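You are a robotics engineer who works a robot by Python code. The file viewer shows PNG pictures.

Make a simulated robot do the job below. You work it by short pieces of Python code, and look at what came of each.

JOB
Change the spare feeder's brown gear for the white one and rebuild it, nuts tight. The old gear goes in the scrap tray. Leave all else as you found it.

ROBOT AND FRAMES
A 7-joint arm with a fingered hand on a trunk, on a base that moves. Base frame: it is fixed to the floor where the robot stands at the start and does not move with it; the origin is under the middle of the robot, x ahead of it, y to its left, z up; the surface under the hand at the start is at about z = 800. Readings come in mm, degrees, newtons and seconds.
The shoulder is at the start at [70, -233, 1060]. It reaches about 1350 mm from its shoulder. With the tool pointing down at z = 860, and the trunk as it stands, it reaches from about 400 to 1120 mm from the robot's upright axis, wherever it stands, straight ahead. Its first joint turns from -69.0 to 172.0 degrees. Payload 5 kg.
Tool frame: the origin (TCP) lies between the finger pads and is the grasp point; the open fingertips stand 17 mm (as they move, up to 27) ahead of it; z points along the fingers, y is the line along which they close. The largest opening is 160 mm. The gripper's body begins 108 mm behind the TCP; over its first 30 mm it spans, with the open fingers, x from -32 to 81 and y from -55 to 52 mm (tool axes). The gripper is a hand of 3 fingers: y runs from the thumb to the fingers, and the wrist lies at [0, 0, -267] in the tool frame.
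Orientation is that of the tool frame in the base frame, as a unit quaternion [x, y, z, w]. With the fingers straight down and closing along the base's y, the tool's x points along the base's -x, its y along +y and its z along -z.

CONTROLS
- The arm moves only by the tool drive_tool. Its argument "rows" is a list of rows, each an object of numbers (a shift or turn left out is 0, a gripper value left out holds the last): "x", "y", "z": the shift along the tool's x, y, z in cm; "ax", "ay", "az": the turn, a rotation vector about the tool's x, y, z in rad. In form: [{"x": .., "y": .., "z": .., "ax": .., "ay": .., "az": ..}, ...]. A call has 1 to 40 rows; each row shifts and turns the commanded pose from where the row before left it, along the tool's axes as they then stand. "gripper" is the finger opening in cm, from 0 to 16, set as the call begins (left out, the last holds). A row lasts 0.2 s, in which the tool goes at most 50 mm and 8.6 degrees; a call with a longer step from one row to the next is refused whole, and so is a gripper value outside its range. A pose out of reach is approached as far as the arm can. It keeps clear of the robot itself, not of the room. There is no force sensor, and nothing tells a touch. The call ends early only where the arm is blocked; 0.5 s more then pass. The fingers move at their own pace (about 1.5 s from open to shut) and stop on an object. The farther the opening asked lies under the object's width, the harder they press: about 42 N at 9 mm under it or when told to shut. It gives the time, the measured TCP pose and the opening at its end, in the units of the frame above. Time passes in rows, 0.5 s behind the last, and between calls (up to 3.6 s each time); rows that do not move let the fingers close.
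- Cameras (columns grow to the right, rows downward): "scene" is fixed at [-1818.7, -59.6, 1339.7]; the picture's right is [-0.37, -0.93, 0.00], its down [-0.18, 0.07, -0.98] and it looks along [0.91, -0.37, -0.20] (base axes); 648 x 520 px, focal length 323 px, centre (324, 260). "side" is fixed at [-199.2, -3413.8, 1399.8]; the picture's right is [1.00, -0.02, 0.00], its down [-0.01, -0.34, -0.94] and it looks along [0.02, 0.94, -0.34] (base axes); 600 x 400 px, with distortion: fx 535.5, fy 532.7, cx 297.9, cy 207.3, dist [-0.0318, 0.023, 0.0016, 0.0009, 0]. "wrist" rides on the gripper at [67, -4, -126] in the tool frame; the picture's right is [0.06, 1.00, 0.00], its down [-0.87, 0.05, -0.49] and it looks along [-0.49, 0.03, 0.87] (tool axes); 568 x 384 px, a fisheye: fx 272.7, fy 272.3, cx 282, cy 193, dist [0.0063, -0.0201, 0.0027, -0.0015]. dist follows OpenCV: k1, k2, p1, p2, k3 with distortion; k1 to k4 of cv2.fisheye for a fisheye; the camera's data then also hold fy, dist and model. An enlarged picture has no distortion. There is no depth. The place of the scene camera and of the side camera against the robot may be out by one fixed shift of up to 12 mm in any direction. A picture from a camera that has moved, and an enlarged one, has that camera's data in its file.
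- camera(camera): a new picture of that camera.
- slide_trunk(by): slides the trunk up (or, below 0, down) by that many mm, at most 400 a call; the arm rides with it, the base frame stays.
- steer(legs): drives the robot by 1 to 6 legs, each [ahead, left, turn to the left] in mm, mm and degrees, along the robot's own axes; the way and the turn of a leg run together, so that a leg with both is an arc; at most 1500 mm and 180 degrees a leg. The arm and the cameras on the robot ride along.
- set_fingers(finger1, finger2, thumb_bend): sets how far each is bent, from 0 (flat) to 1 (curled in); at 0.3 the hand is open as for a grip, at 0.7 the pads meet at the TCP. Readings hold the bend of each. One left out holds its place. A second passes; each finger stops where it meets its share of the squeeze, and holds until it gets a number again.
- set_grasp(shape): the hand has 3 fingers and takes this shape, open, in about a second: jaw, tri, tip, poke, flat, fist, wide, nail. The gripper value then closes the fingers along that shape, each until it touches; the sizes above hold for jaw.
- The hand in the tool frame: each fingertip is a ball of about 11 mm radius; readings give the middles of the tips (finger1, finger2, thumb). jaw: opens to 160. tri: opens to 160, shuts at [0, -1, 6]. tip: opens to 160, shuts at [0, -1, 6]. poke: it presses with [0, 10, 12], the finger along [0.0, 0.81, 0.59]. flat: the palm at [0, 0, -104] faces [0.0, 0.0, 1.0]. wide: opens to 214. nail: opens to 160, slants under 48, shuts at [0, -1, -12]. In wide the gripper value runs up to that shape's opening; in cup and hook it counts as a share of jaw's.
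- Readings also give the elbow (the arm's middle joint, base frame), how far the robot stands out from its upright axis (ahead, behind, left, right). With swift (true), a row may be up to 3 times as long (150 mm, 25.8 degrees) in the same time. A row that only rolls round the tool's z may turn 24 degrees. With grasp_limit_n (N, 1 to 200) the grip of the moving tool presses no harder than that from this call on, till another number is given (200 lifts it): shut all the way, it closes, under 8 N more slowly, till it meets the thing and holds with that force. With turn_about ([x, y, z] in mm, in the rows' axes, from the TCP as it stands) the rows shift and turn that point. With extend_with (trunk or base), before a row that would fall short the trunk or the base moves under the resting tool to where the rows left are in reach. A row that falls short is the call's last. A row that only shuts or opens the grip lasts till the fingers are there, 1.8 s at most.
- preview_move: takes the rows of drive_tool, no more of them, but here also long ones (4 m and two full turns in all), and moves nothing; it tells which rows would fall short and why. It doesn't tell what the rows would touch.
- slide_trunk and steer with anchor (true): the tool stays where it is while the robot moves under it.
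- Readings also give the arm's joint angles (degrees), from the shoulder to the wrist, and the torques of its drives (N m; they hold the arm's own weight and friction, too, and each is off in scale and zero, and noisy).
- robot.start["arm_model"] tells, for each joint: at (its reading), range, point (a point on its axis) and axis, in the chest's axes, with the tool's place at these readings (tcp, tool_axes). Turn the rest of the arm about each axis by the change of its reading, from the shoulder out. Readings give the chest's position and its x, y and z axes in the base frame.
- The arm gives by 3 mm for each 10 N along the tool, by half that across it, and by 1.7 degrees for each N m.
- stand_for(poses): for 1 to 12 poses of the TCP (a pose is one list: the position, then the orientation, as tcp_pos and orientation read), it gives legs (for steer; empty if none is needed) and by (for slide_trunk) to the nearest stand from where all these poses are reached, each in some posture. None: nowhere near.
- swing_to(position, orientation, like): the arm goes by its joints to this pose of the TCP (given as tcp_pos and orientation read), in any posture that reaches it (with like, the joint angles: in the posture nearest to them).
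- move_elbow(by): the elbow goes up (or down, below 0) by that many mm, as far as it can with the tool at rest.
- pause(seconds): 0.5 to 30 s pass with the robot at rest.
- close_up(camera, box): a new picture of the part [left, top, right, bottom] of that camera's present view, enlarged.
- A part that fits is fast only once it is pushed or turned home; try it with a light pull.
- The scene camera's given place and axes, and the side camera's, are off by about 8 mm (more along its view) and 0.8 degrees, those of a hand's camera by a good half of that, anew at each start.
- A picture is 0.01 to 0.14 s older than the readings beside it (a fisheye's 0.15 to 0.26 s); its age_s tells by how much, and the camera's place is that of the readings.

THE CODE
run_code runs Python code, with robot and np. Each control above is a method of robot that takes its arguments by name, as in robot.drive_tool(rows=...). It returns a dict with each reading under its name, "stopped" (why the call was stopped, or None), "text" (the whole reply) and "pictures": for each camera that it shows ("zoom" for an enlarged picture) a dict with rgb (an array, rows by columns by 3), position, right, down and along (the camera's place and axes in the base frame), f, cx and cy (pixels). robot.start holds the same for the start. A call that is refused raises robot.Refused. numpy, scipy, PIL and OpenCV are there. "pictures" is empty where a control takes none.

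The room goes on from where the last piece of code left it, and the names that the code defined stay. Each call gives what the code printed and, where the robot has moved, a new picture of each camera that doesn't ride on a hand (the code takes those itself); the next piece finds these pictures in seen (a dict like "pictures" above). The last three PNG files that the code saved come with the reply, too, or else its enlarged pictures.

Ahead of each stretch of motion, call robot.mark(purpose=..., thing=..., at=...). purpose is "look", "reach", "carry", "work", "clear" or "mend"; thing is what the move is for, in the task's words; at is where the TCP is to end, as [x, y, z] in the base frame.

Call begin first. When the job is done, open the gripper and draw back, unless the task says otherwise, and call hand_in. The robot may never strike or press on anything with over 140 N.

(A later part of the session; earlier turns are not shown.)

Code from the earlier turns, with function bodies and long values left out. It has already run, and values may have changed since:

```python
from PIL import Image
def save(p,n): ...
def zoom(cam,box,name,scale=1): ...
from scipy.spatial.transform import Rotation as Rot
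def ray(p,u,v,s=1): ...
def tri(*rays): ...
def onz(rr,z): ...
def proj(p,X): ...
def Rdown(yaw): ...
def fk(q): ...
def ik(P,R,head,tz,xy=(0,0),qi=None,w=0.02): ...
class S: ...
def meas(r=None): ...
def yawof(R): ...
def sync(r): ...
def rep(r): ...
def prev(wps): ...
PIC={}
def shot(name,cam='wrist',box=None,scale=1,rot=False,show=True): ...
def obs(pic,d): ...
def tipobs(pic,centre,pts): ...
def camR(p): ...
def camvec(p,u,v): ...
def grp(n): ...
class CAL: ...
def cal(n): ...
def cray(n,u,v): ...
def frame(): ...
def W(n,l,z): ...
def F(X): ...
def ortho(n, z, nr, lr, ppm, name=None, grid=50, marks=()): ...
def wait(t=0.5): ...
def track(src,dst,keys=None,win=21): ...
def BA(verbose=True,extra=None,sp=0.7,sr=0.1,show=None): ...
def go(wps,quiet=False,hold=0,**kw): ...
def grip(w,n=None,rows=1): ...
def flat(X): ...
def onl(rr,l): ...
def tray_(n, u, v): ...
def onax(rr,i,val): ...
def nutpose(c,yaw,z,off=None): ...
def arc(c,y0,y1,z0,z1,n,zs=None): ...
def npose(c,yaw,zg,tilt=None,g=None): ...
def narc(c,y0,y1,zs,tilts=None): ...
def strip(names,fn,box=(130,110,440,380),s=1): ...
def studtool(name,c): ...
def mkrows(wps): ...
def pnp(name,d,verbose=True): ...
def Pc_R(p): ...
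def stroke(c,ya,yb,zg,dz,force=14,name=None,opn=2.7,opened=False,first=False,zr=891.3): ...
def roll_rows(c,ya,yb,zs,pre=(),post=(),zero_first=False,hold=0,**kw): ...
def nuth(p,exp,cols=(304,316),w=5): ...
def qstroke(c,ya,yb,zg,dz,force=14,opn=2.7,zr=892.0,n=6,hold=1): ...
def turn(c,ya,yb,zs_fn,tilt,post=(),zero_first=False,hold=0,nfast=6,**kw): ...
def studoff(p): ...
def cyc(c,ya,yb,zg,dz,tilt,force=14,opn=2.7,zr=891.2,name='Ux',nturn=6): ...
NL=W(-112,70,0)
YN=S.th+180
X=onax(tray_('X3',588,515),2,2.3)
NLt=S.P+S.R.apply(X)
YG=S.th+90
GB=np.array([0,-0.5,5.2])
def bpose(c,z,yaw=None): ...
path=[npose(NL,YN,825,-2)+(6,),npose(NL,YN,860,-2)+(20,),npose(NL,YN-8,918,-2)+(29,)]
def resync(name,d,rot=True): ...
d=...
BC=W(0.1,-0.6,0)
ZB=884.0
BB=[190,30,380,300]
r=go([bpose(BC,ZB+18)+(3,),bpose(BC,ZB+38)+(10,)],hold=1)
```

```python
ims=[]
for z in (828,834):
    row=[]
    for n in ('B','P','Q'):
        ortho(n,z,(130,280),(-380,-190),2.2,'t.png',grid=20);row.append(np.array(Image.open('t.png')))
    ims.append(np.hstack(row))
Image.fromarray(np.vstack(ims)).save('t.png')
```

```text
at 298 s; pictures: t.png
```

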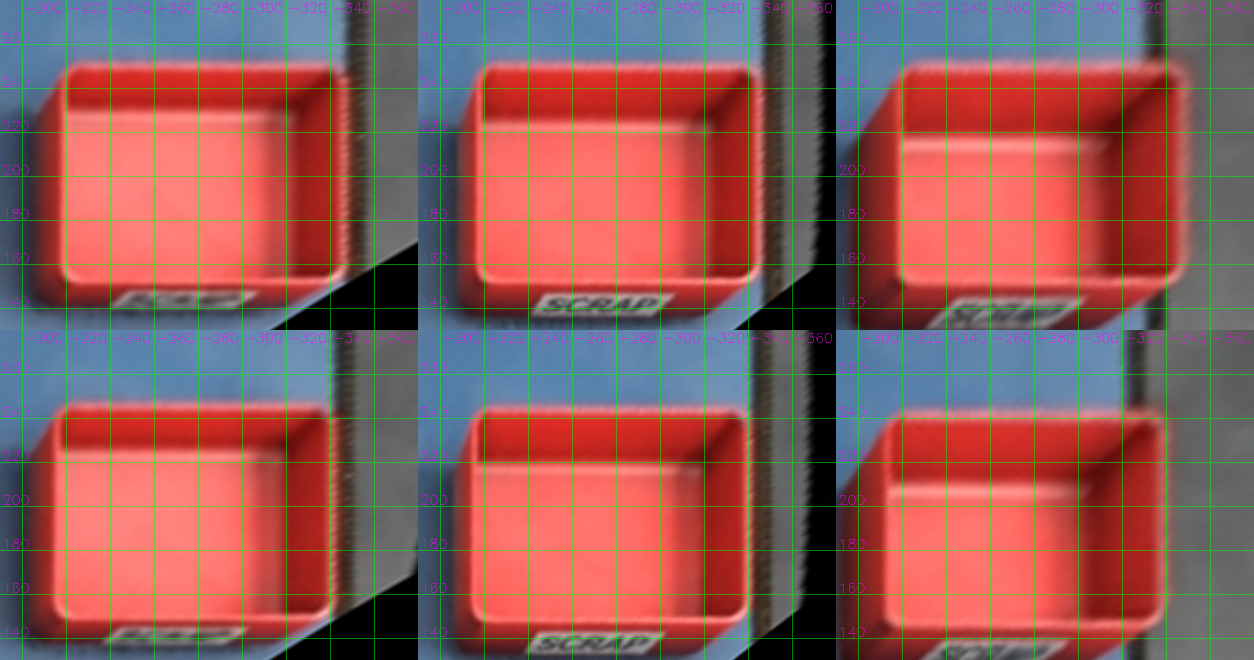

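```python
ZB=879.3
robot.mark(purpose='mend',thing="bridge plate",at=list(bpose(BC,ZB)[0]))
r=go([bpose(BC,915)+(4,),bpose(BC,889)+(9,),bpose(BC,ZB)+(4,)],gripper=5.0,grasp_limit_n=25)
r=grip(0,25,rows=2)
p=shot('AB_f',box=BB,scale=2);Pbr=(S.P.copy(),S.R)
robot.mark(purpose='carry',thing="bridge plate",at=list(bpose(W(201,-332,0),835)[0]))
r=go([bpose(BC,ZB+4)+(2,)],hold=1);print(r['fingertips'])
p=shot('AC_f',box=BB,scale=2)
p=shot('C_13','scene',[98,256,148,296],scale=2)
```

```text
t 300.4 P [392.5 344.8 885.1] err [0.5 0.5 0.6] yaw 106.7 rerr [-0.   0.1  0.2] w 50.0 stop None 
   q [130.2, 14.7, -114.1, 118.2, -58.9, 29.8, 36.4] tq [48.98, 4.92, 12.47, -4.76, 0.33, 0.23, 0.04]
t 301.8 P [392.6 344.8 884.7] err [0.6 0.5 0.2] yaw 106.7 rerr [-0.   0.1  0.2] w 35.1 stop None 
   q [130.2, 14.7, -114.1, 118.2, -58.9, 29.7, 36.4] tq [48.52, 4.33, 12.41, -3.34, 0.53, 0.14, 0.01]
   tips [[15.7, 27.2, 5.7], [-15.0, 27.4, 6.0], [-0.4, -27.8, 3.8]] [0.62, 0.62, 0.61]
t 302.5 P [392.1 345.4 888.3] err [ 0.1  1.1 -0.2] yaw 106.7 rerr [-0.   0.1  0.2] w 35.1 stop None 
   q [130.4, 14.8, -113.9, 118.2, -59.0, 30.0, 36.4] tq [49.27, 5.23, 12.36, -4.24, 0.4, 0.11, -0.01]
[[15.7, 27.2, 5.7], [-15.0, 27.4, 6.0], [-0.4, -27.8, 3.8]]
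at 303 s; pictures: scene, side, AB_f.png, AC_f.png, C_13.png
```

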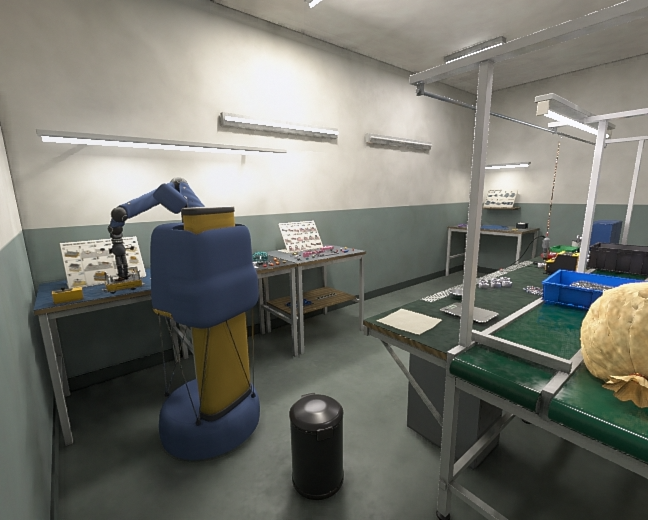

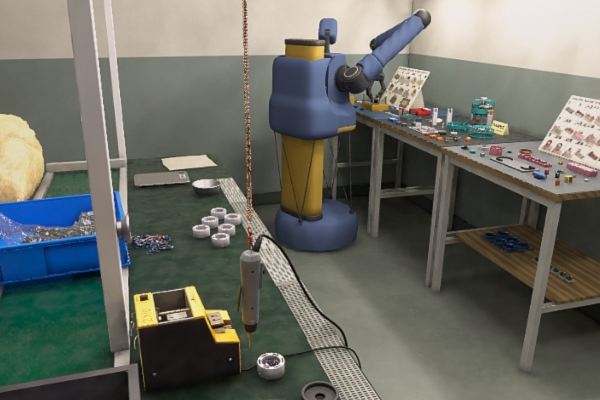

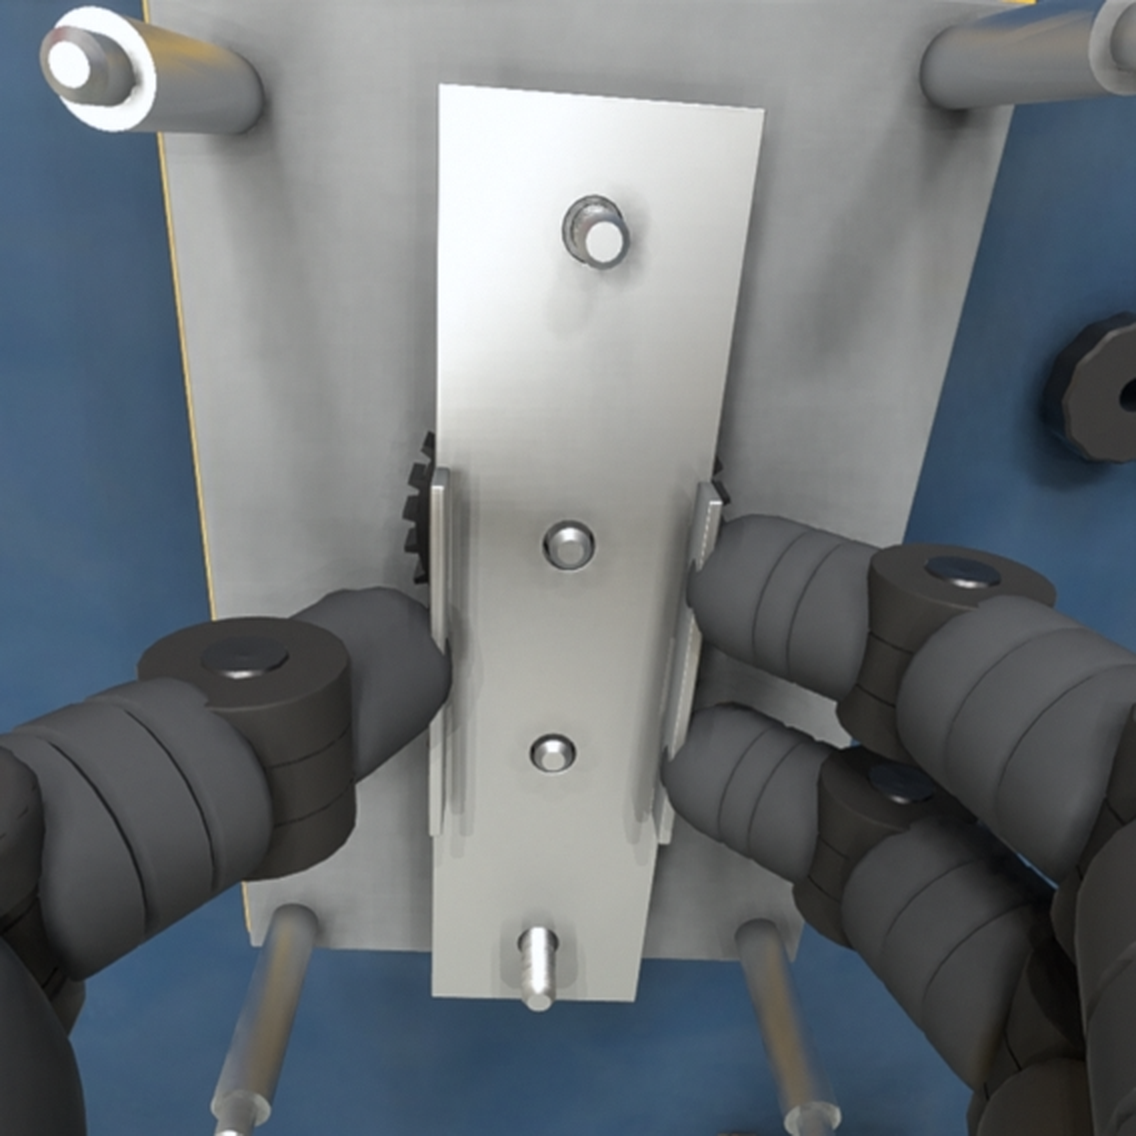

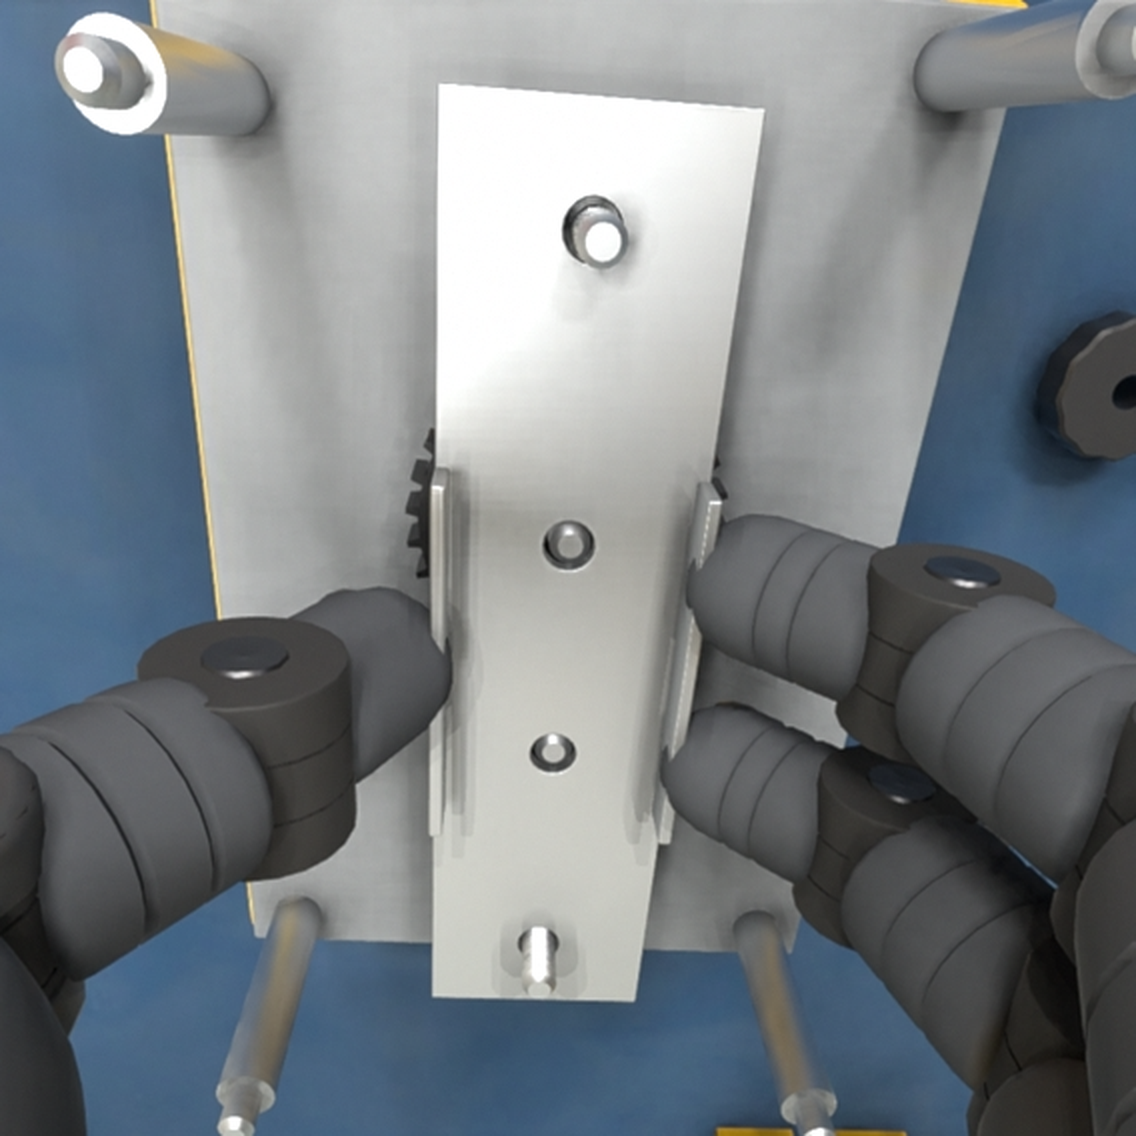

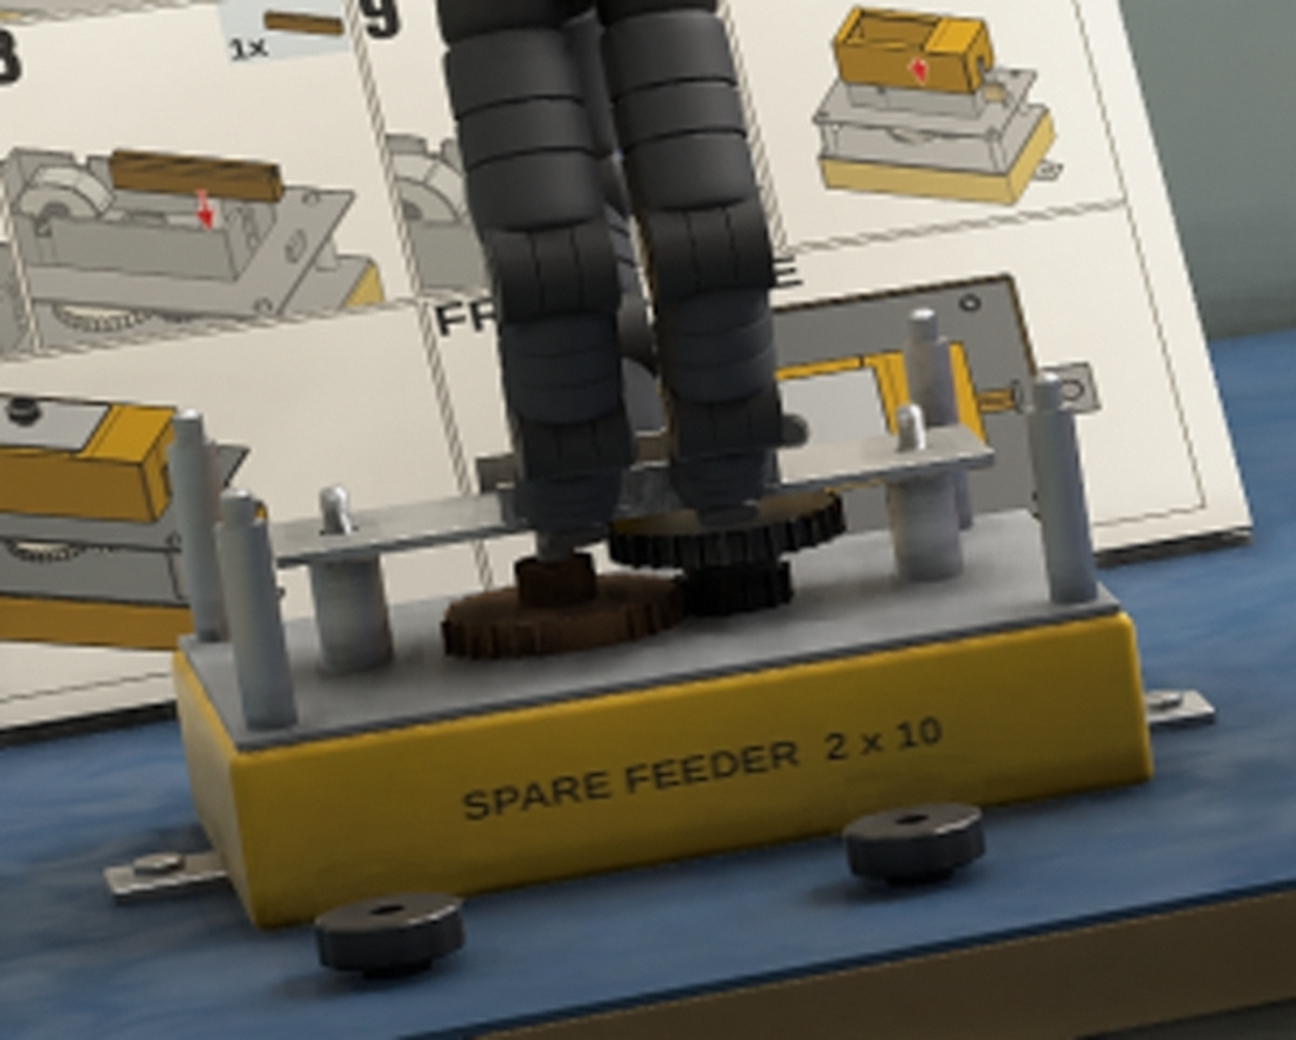

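```python
r=go([bpose(BC,ZB+18)+(2.5,),bpose(BC,ZB+45)+(9,)])
assert r['width']>30
p=shot('AD_f',box=BB,scale=2)
BT=W(201,-332,0);YT=S.th
ZBT=ZB-872.6+828.5
path=[bpose(W(12,-20,0),935,YG-5)+(15,),bpose(W(190,-315,0),915,YT+6)+(32,8.4),bpose(BT,ZBT+32,YT)+(18,)]
r=go(path,hold=2)
p=shot('AE',scale=2)
p=shot('S_14','side',[396,92,446,126],scale=2)
```

```text
t 304.7 P [391.8 345.2 928.8] err [-0.2  1.  -0.7] yaw 106.7 rerr [0.1 0.2 0.2] w 35.1 stop None 
   q [133.5, 15.3, -112.8, 117.0, -60.1, 34.1, 35.3] tq [47.85, 5.87, 13.06, -3.59, 0.28, 0.21, 0.01]
t 308.5 P [679.4  84.6 871.3] err [ 0.6  0.8 -1.1] yaw 16.9 rerr [-0.1  0.1  0.5] w 35.1 stop None 
   q [135.9, 50.4, -128.8, 120.8, -73.0, 22.8, 87.3] tq [42.31, -9.47, 14.79, -2.63, 0.49, 0.11, 0.13]
at 309 s; pictures: scene, side, AD_f.png, AE.png, S_14.png
```

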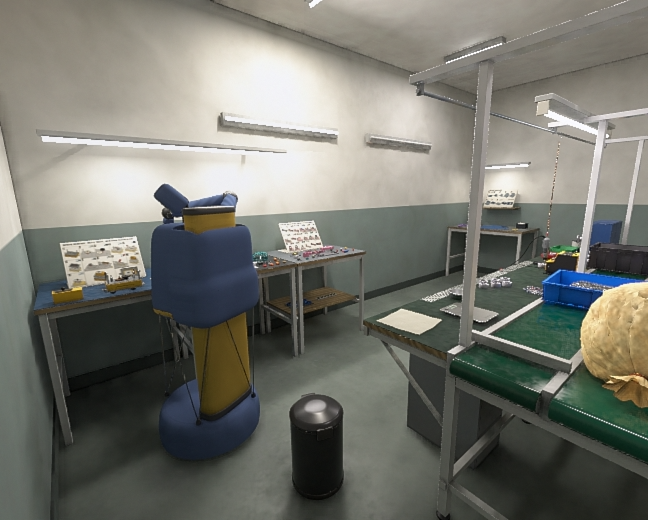

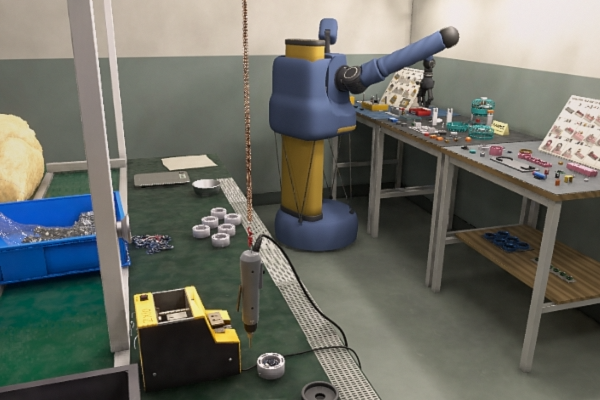

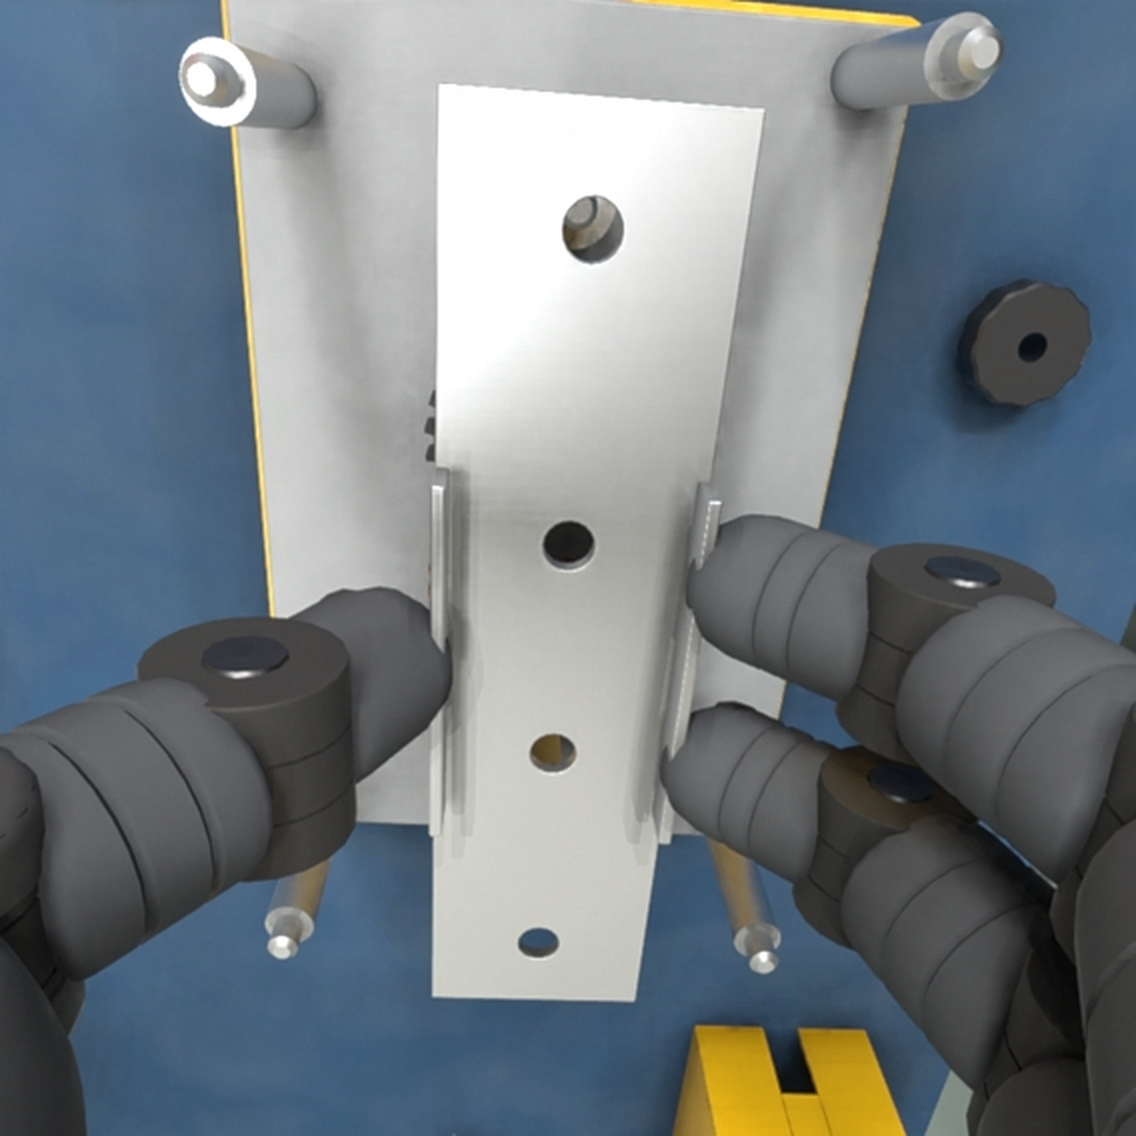

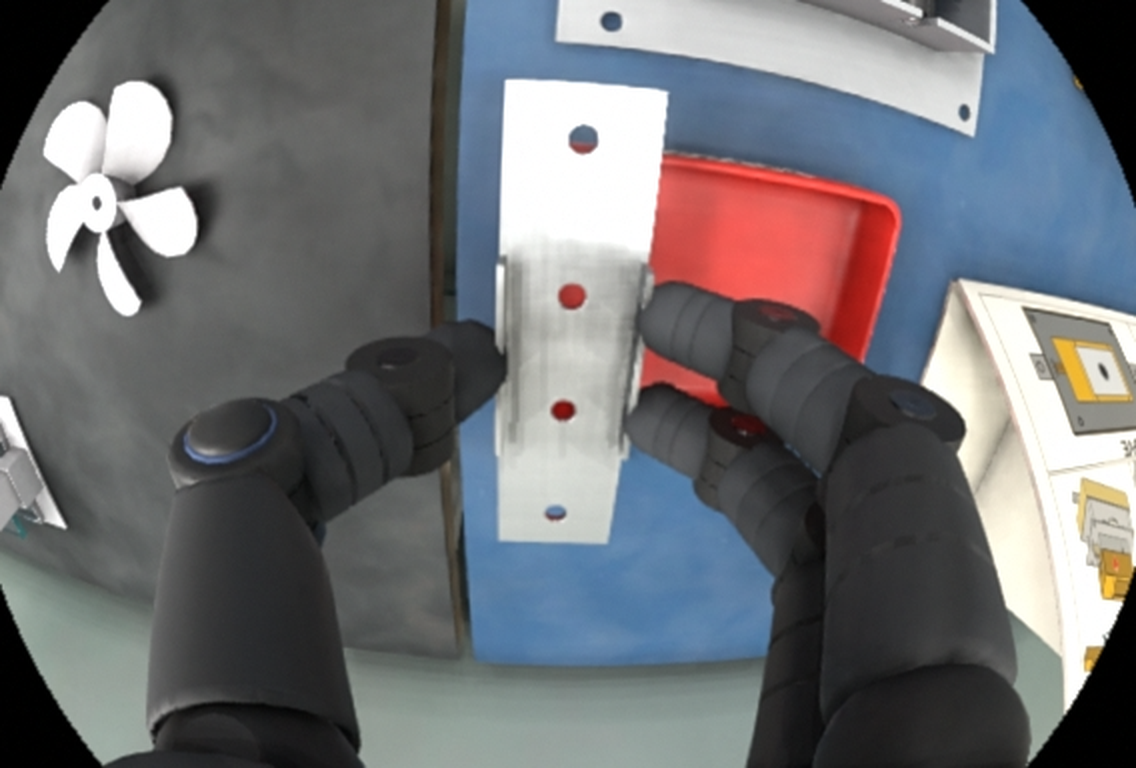

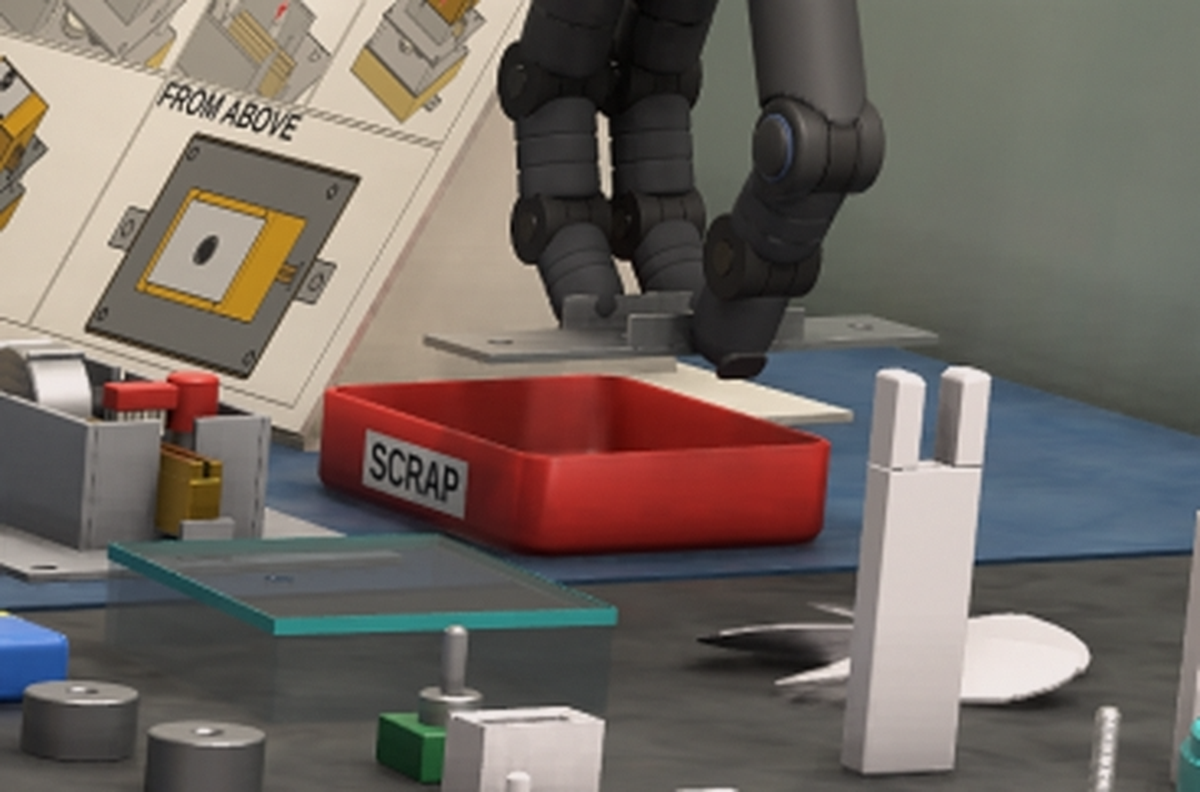

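```python
for a in [(897,205),(700,158),(868,350)]: print(F(onz(cray('AE',*a),828.5)))
print('rim z',onl(cray('S_14',690,449),-347.5),'bridge underside',onl(cray('S_14',600,361),-351))
r=go([bpose(BT,ZBT+10,YT)+(8,),bpose(BT,ZBT+0.5,YT)+(2.5,)],hold=1)
p=shot('S_15','side',[396,92,446,126],scale=2)
p=shot('AF_f',box=BB,scale=2)
```

```text
[ 150.   -219.08  828.5 ]
[ 147.26 -293.98  828.5 ]
[ 206.52 -214.69  828.5 ]
rim z [ 197.2 -347.5  831.9] bridge underside [ 164.05 -351.    858.59]
t 310.4 P [680.   86.5 842.8] err [1.2 2.7 1.9] yaw 16.4 rerr [ 0.1  0.1 -0. ] w 35.1 stop None 
   q [133.2, 50.9, -128.9, 121.3, -71.8, 20.1, 88.1] tq [36.6, -7.88, 13.08, -2.34, 0.9, -0.15, 0.08]
at 310 s; pictures: scene, side, S_15.png, AF_f.png
```

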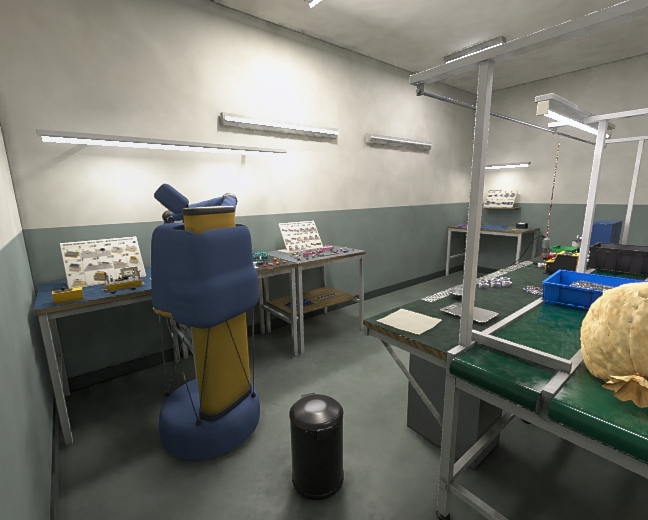

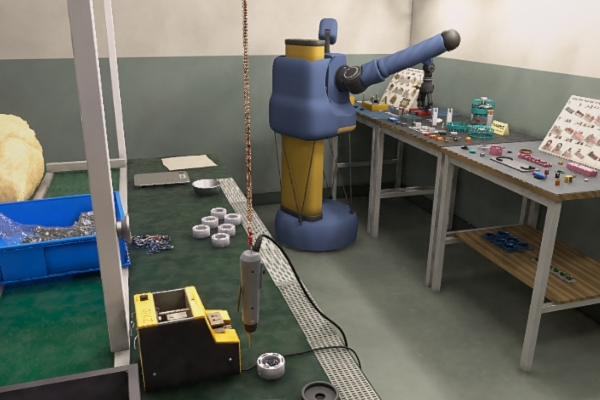

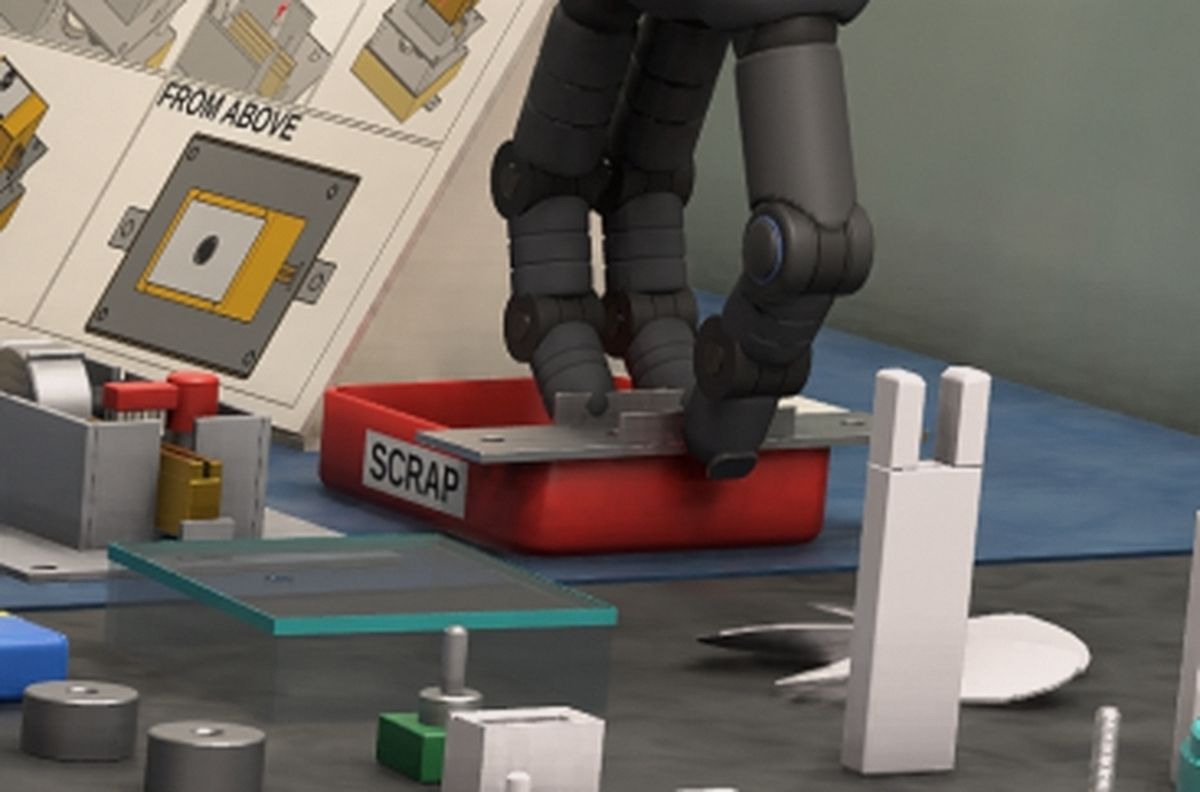

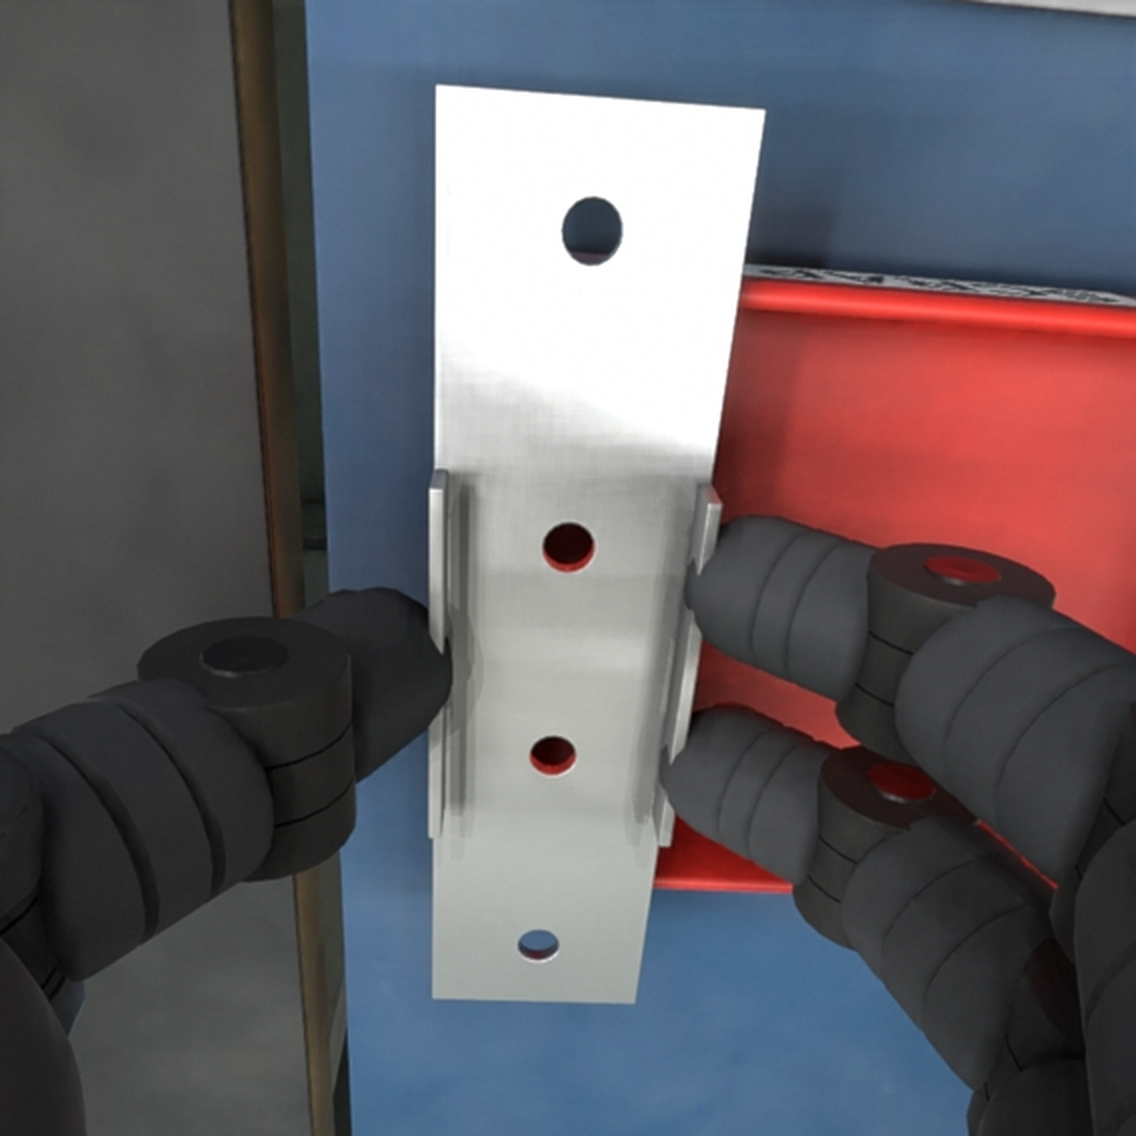

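```python
p=shot('C_14','scene',[104,270,140,294],scale=2)
ZBT+=2.8
robot.mark(purpose='clear',thing="bridge plate",at=list(bpose(BT,880,YT)[0]))
r=go([bpose(BT,ZBT,YT)+(3,)],quiet=True)
r=go([],gripper=4.8,hold=2)
p=shot('AG_f',box=BB,scale=2,show=False);PbrT=(S.P.copy(),S.R)
r=go([bpose(BT,ZBT+14,YT)+(7,),bpose(BT,ZBT+55,YT)+(21,)],quiet=True)
AR=CAL.X['aR'].copy();AL=CAL.X['aL'].copy()
GK=np.array([0,1.2,5.2])
def kpose(c,z,yaw=None): return npose(c,YG if yaw is None else yaw,z,-1.5,GK)
robot.mark(purpose='reach',thing="black gear",at=list(kpose(AR,862)[0]))
r=go([kpose(W(175,-295,0),925,YT+12)+(30,),kpose(W(12,-36,0),935,YG-6)+(36,8.4),kpose(AR,912)+(12,)],gripper=6.0,hold=2)
p=shot('AH_f',box=[160,20,410,320],scale=2.2)
Image.fromarray(PIC['AG_f']['rgb']).save('AG.png')
```

```text
t 312.1 P [679.   84.  842.8] err [ 0.2  0.3 -0.4] yaw 16.3 rerr [ 0.1  0.1 -0.1] w 48.1 stop None 
   q [133.2, 51.0, -128.9, 121.4, -71.9, 20.1, 88.2] tq [42.41, -8.97, 13.54, -1.05, 0.4, 0.2, -0.05]
t 316.8 P [399.3 328.1 916.8] err [ 0.8  0.  -0.3] yaw 106.4 rerr [ 0.1 -0.  -0.1] w 59.7 stop None 
   q [133.1, 16.7, -113.5, 119.3, -59.9, 32.1, 36.0] tq [45.64, 4.99, 12.48, -5.63, 0.47, 0.09, 0.14]
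at 317 s; pictures: scene, side, C_14.png, AH_f.png, AG.png
```

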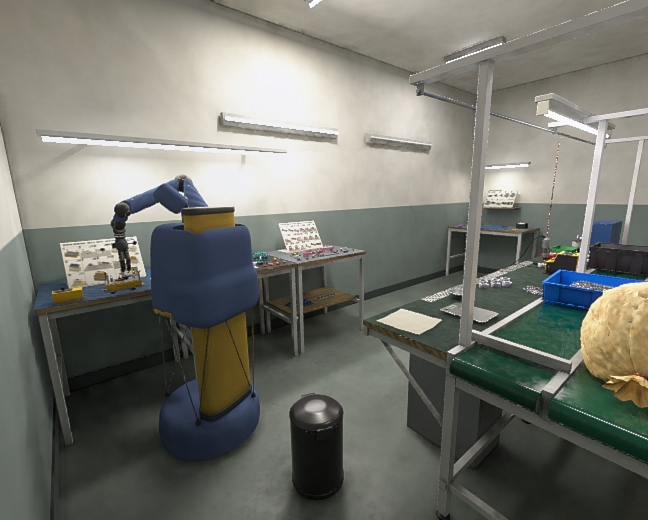

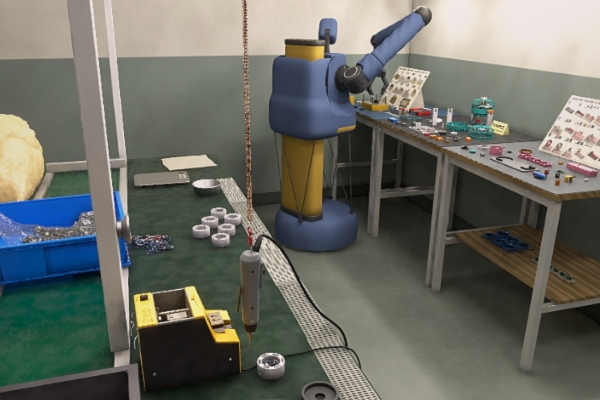

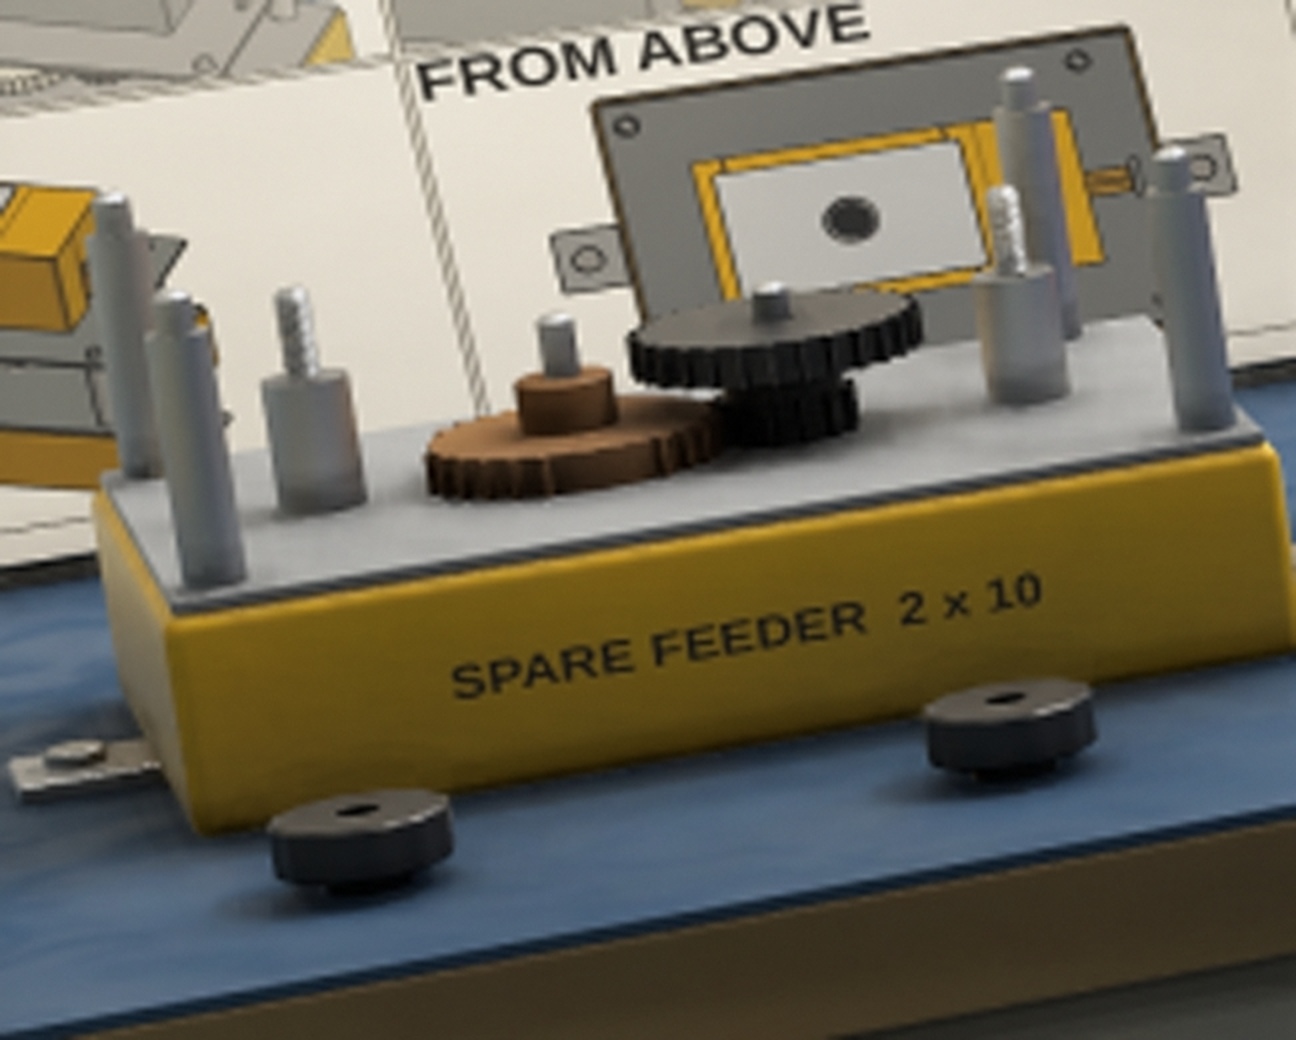

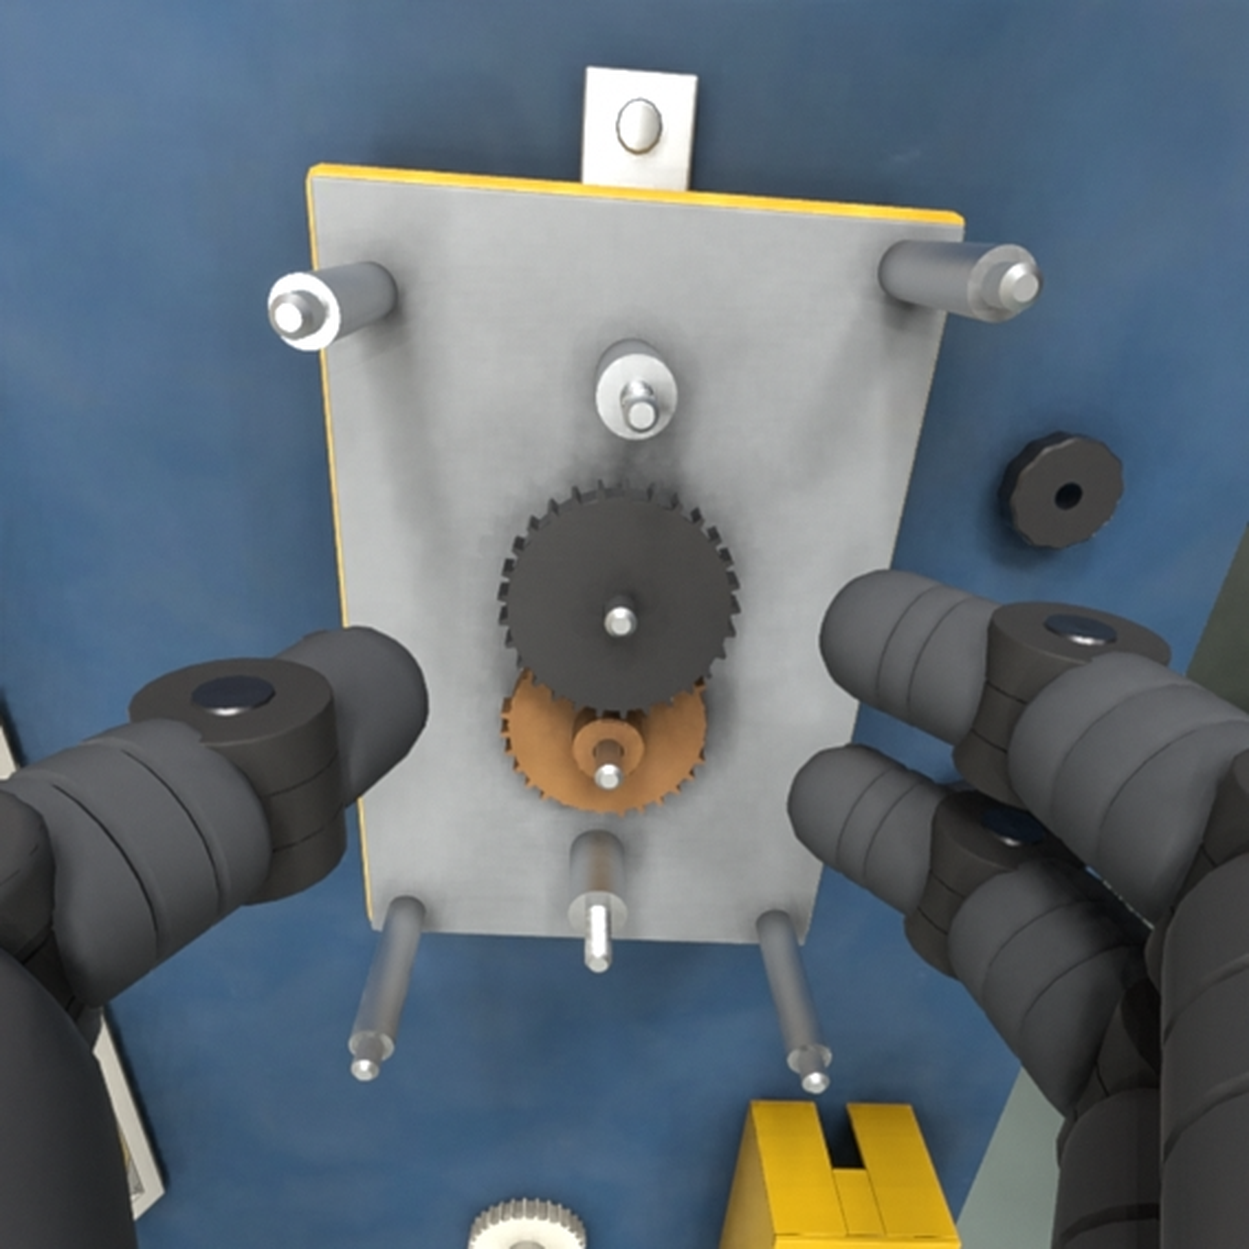

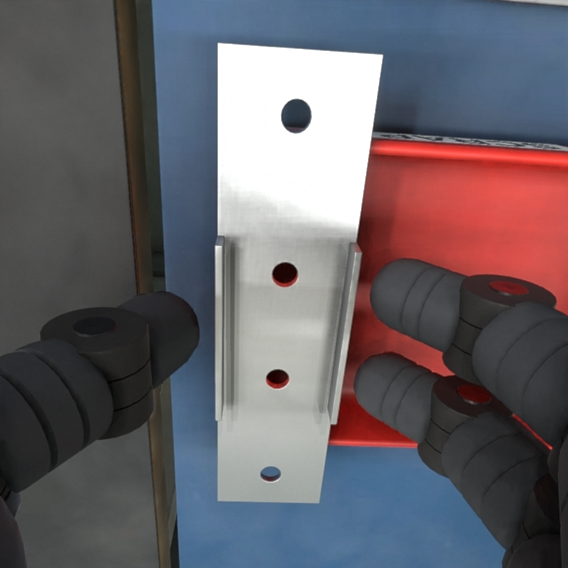

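```python
d=dict(pBR=(288,318),pFR=(1023,289),pBL=(364,1072),pFL=(816,1084),sR=(642,415),sL=(598,964),aR=(620,622),aL=(607,777),plBR=(314,177),plFR=(962,227),tabB=(587,67),tabF=(697,75))
P,R=resync('AH_f',d)
def onn(rr,n):
    o,d=rr;o=F(o);d=S.RF.inv().apply(d);return o+d*(n-o[0])/d[0]
for k,a,n in [('aR top',(770,286),0),('aR base',(772,314),0),('black front top',(795,348),-24),('black front bot',(800,388),-24),('pinion bot',(795,443),-12),('aL top',(556,316),0),('hub top',(561,374),0),('hub base front',(572,432),-7.5),('brown front top',(590,452),-23),('brown front bot',(596,491),-23),('hubL',(514,395),0),('hubR',(615,385),0),('spacer top',(305,376),0),('spacer bot front',(322,511),-7),('pinion R',(858,410),0)]:
    print(k,onn(cray('C_14',*a),n))
for z in (866,869): print([F(onz(cray('AH_f',*a),z))[:2].round(1) for a in [(499,612),(740,610),(622,712),(620,605)]])
print([F(onz(cray('AH_f',*a),854))[:2].round(1) for a in [(502,735),(706,740),(615,815)]],[F(onz(cray('AH_f',*a),864.5))[:2].round(1) for a in [(574,748),(643,750),(608,749)]])
p=shot('AH_g',box=[238,125,338,225],scale=2)
```

```text
pnp true-cmd [ 0.17  0.68 -0.  ] rot vs cmd [ 0.01  0.2  -0.03] res [0.7 1.8 1.3 1.6 0.7 1.  1.5 1.7 2.2 2.1 0.3 1.4]
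aR top [  0.   -17.9  876.09]
aR base [  0.   -17.57 870.66]
black front top [-24.   -17.73 868.52]
black front bot [-24.   -17.61 860.76]
pinion bot [-12.   -16.91 847.8 ]
aL top [  0.    16.92 876.27]
hub top [  0.    17.5  865.12]
hub base front [ -7.5   17.86 855.38]
brown front top [-23.    17.04 854.42]
brown front bot [-23.    17.   846.88]
hubL [  0.    25.39 862.45]
hubR [  0.     9.21 861.5 ]
spacer top [  0.    57.4  871.83]
spacer bot front [ -7.    58.55 847.52]
pinion R [  0.   -29.28 849.7 ]
[array([ 24. , -14.9]), array([-24.3, -18. ]), array([-2.2,  6.4]), array([ -0.1, -17.7])]
[array([ 23.8, -16.1]), array([-23.7, -19.2]), array([-2. ,  4.8]), array([  0.1, -18.9])]
[array([24.1, 20.1]), array([-23.1,  19. ]), array([-3.4, 41. ])] [array([ 7.6, 16.6]), array([-7.6, 16.4]), array([ 0.1, 16.5])]
at 317 s; pictures: AH_g.png
```

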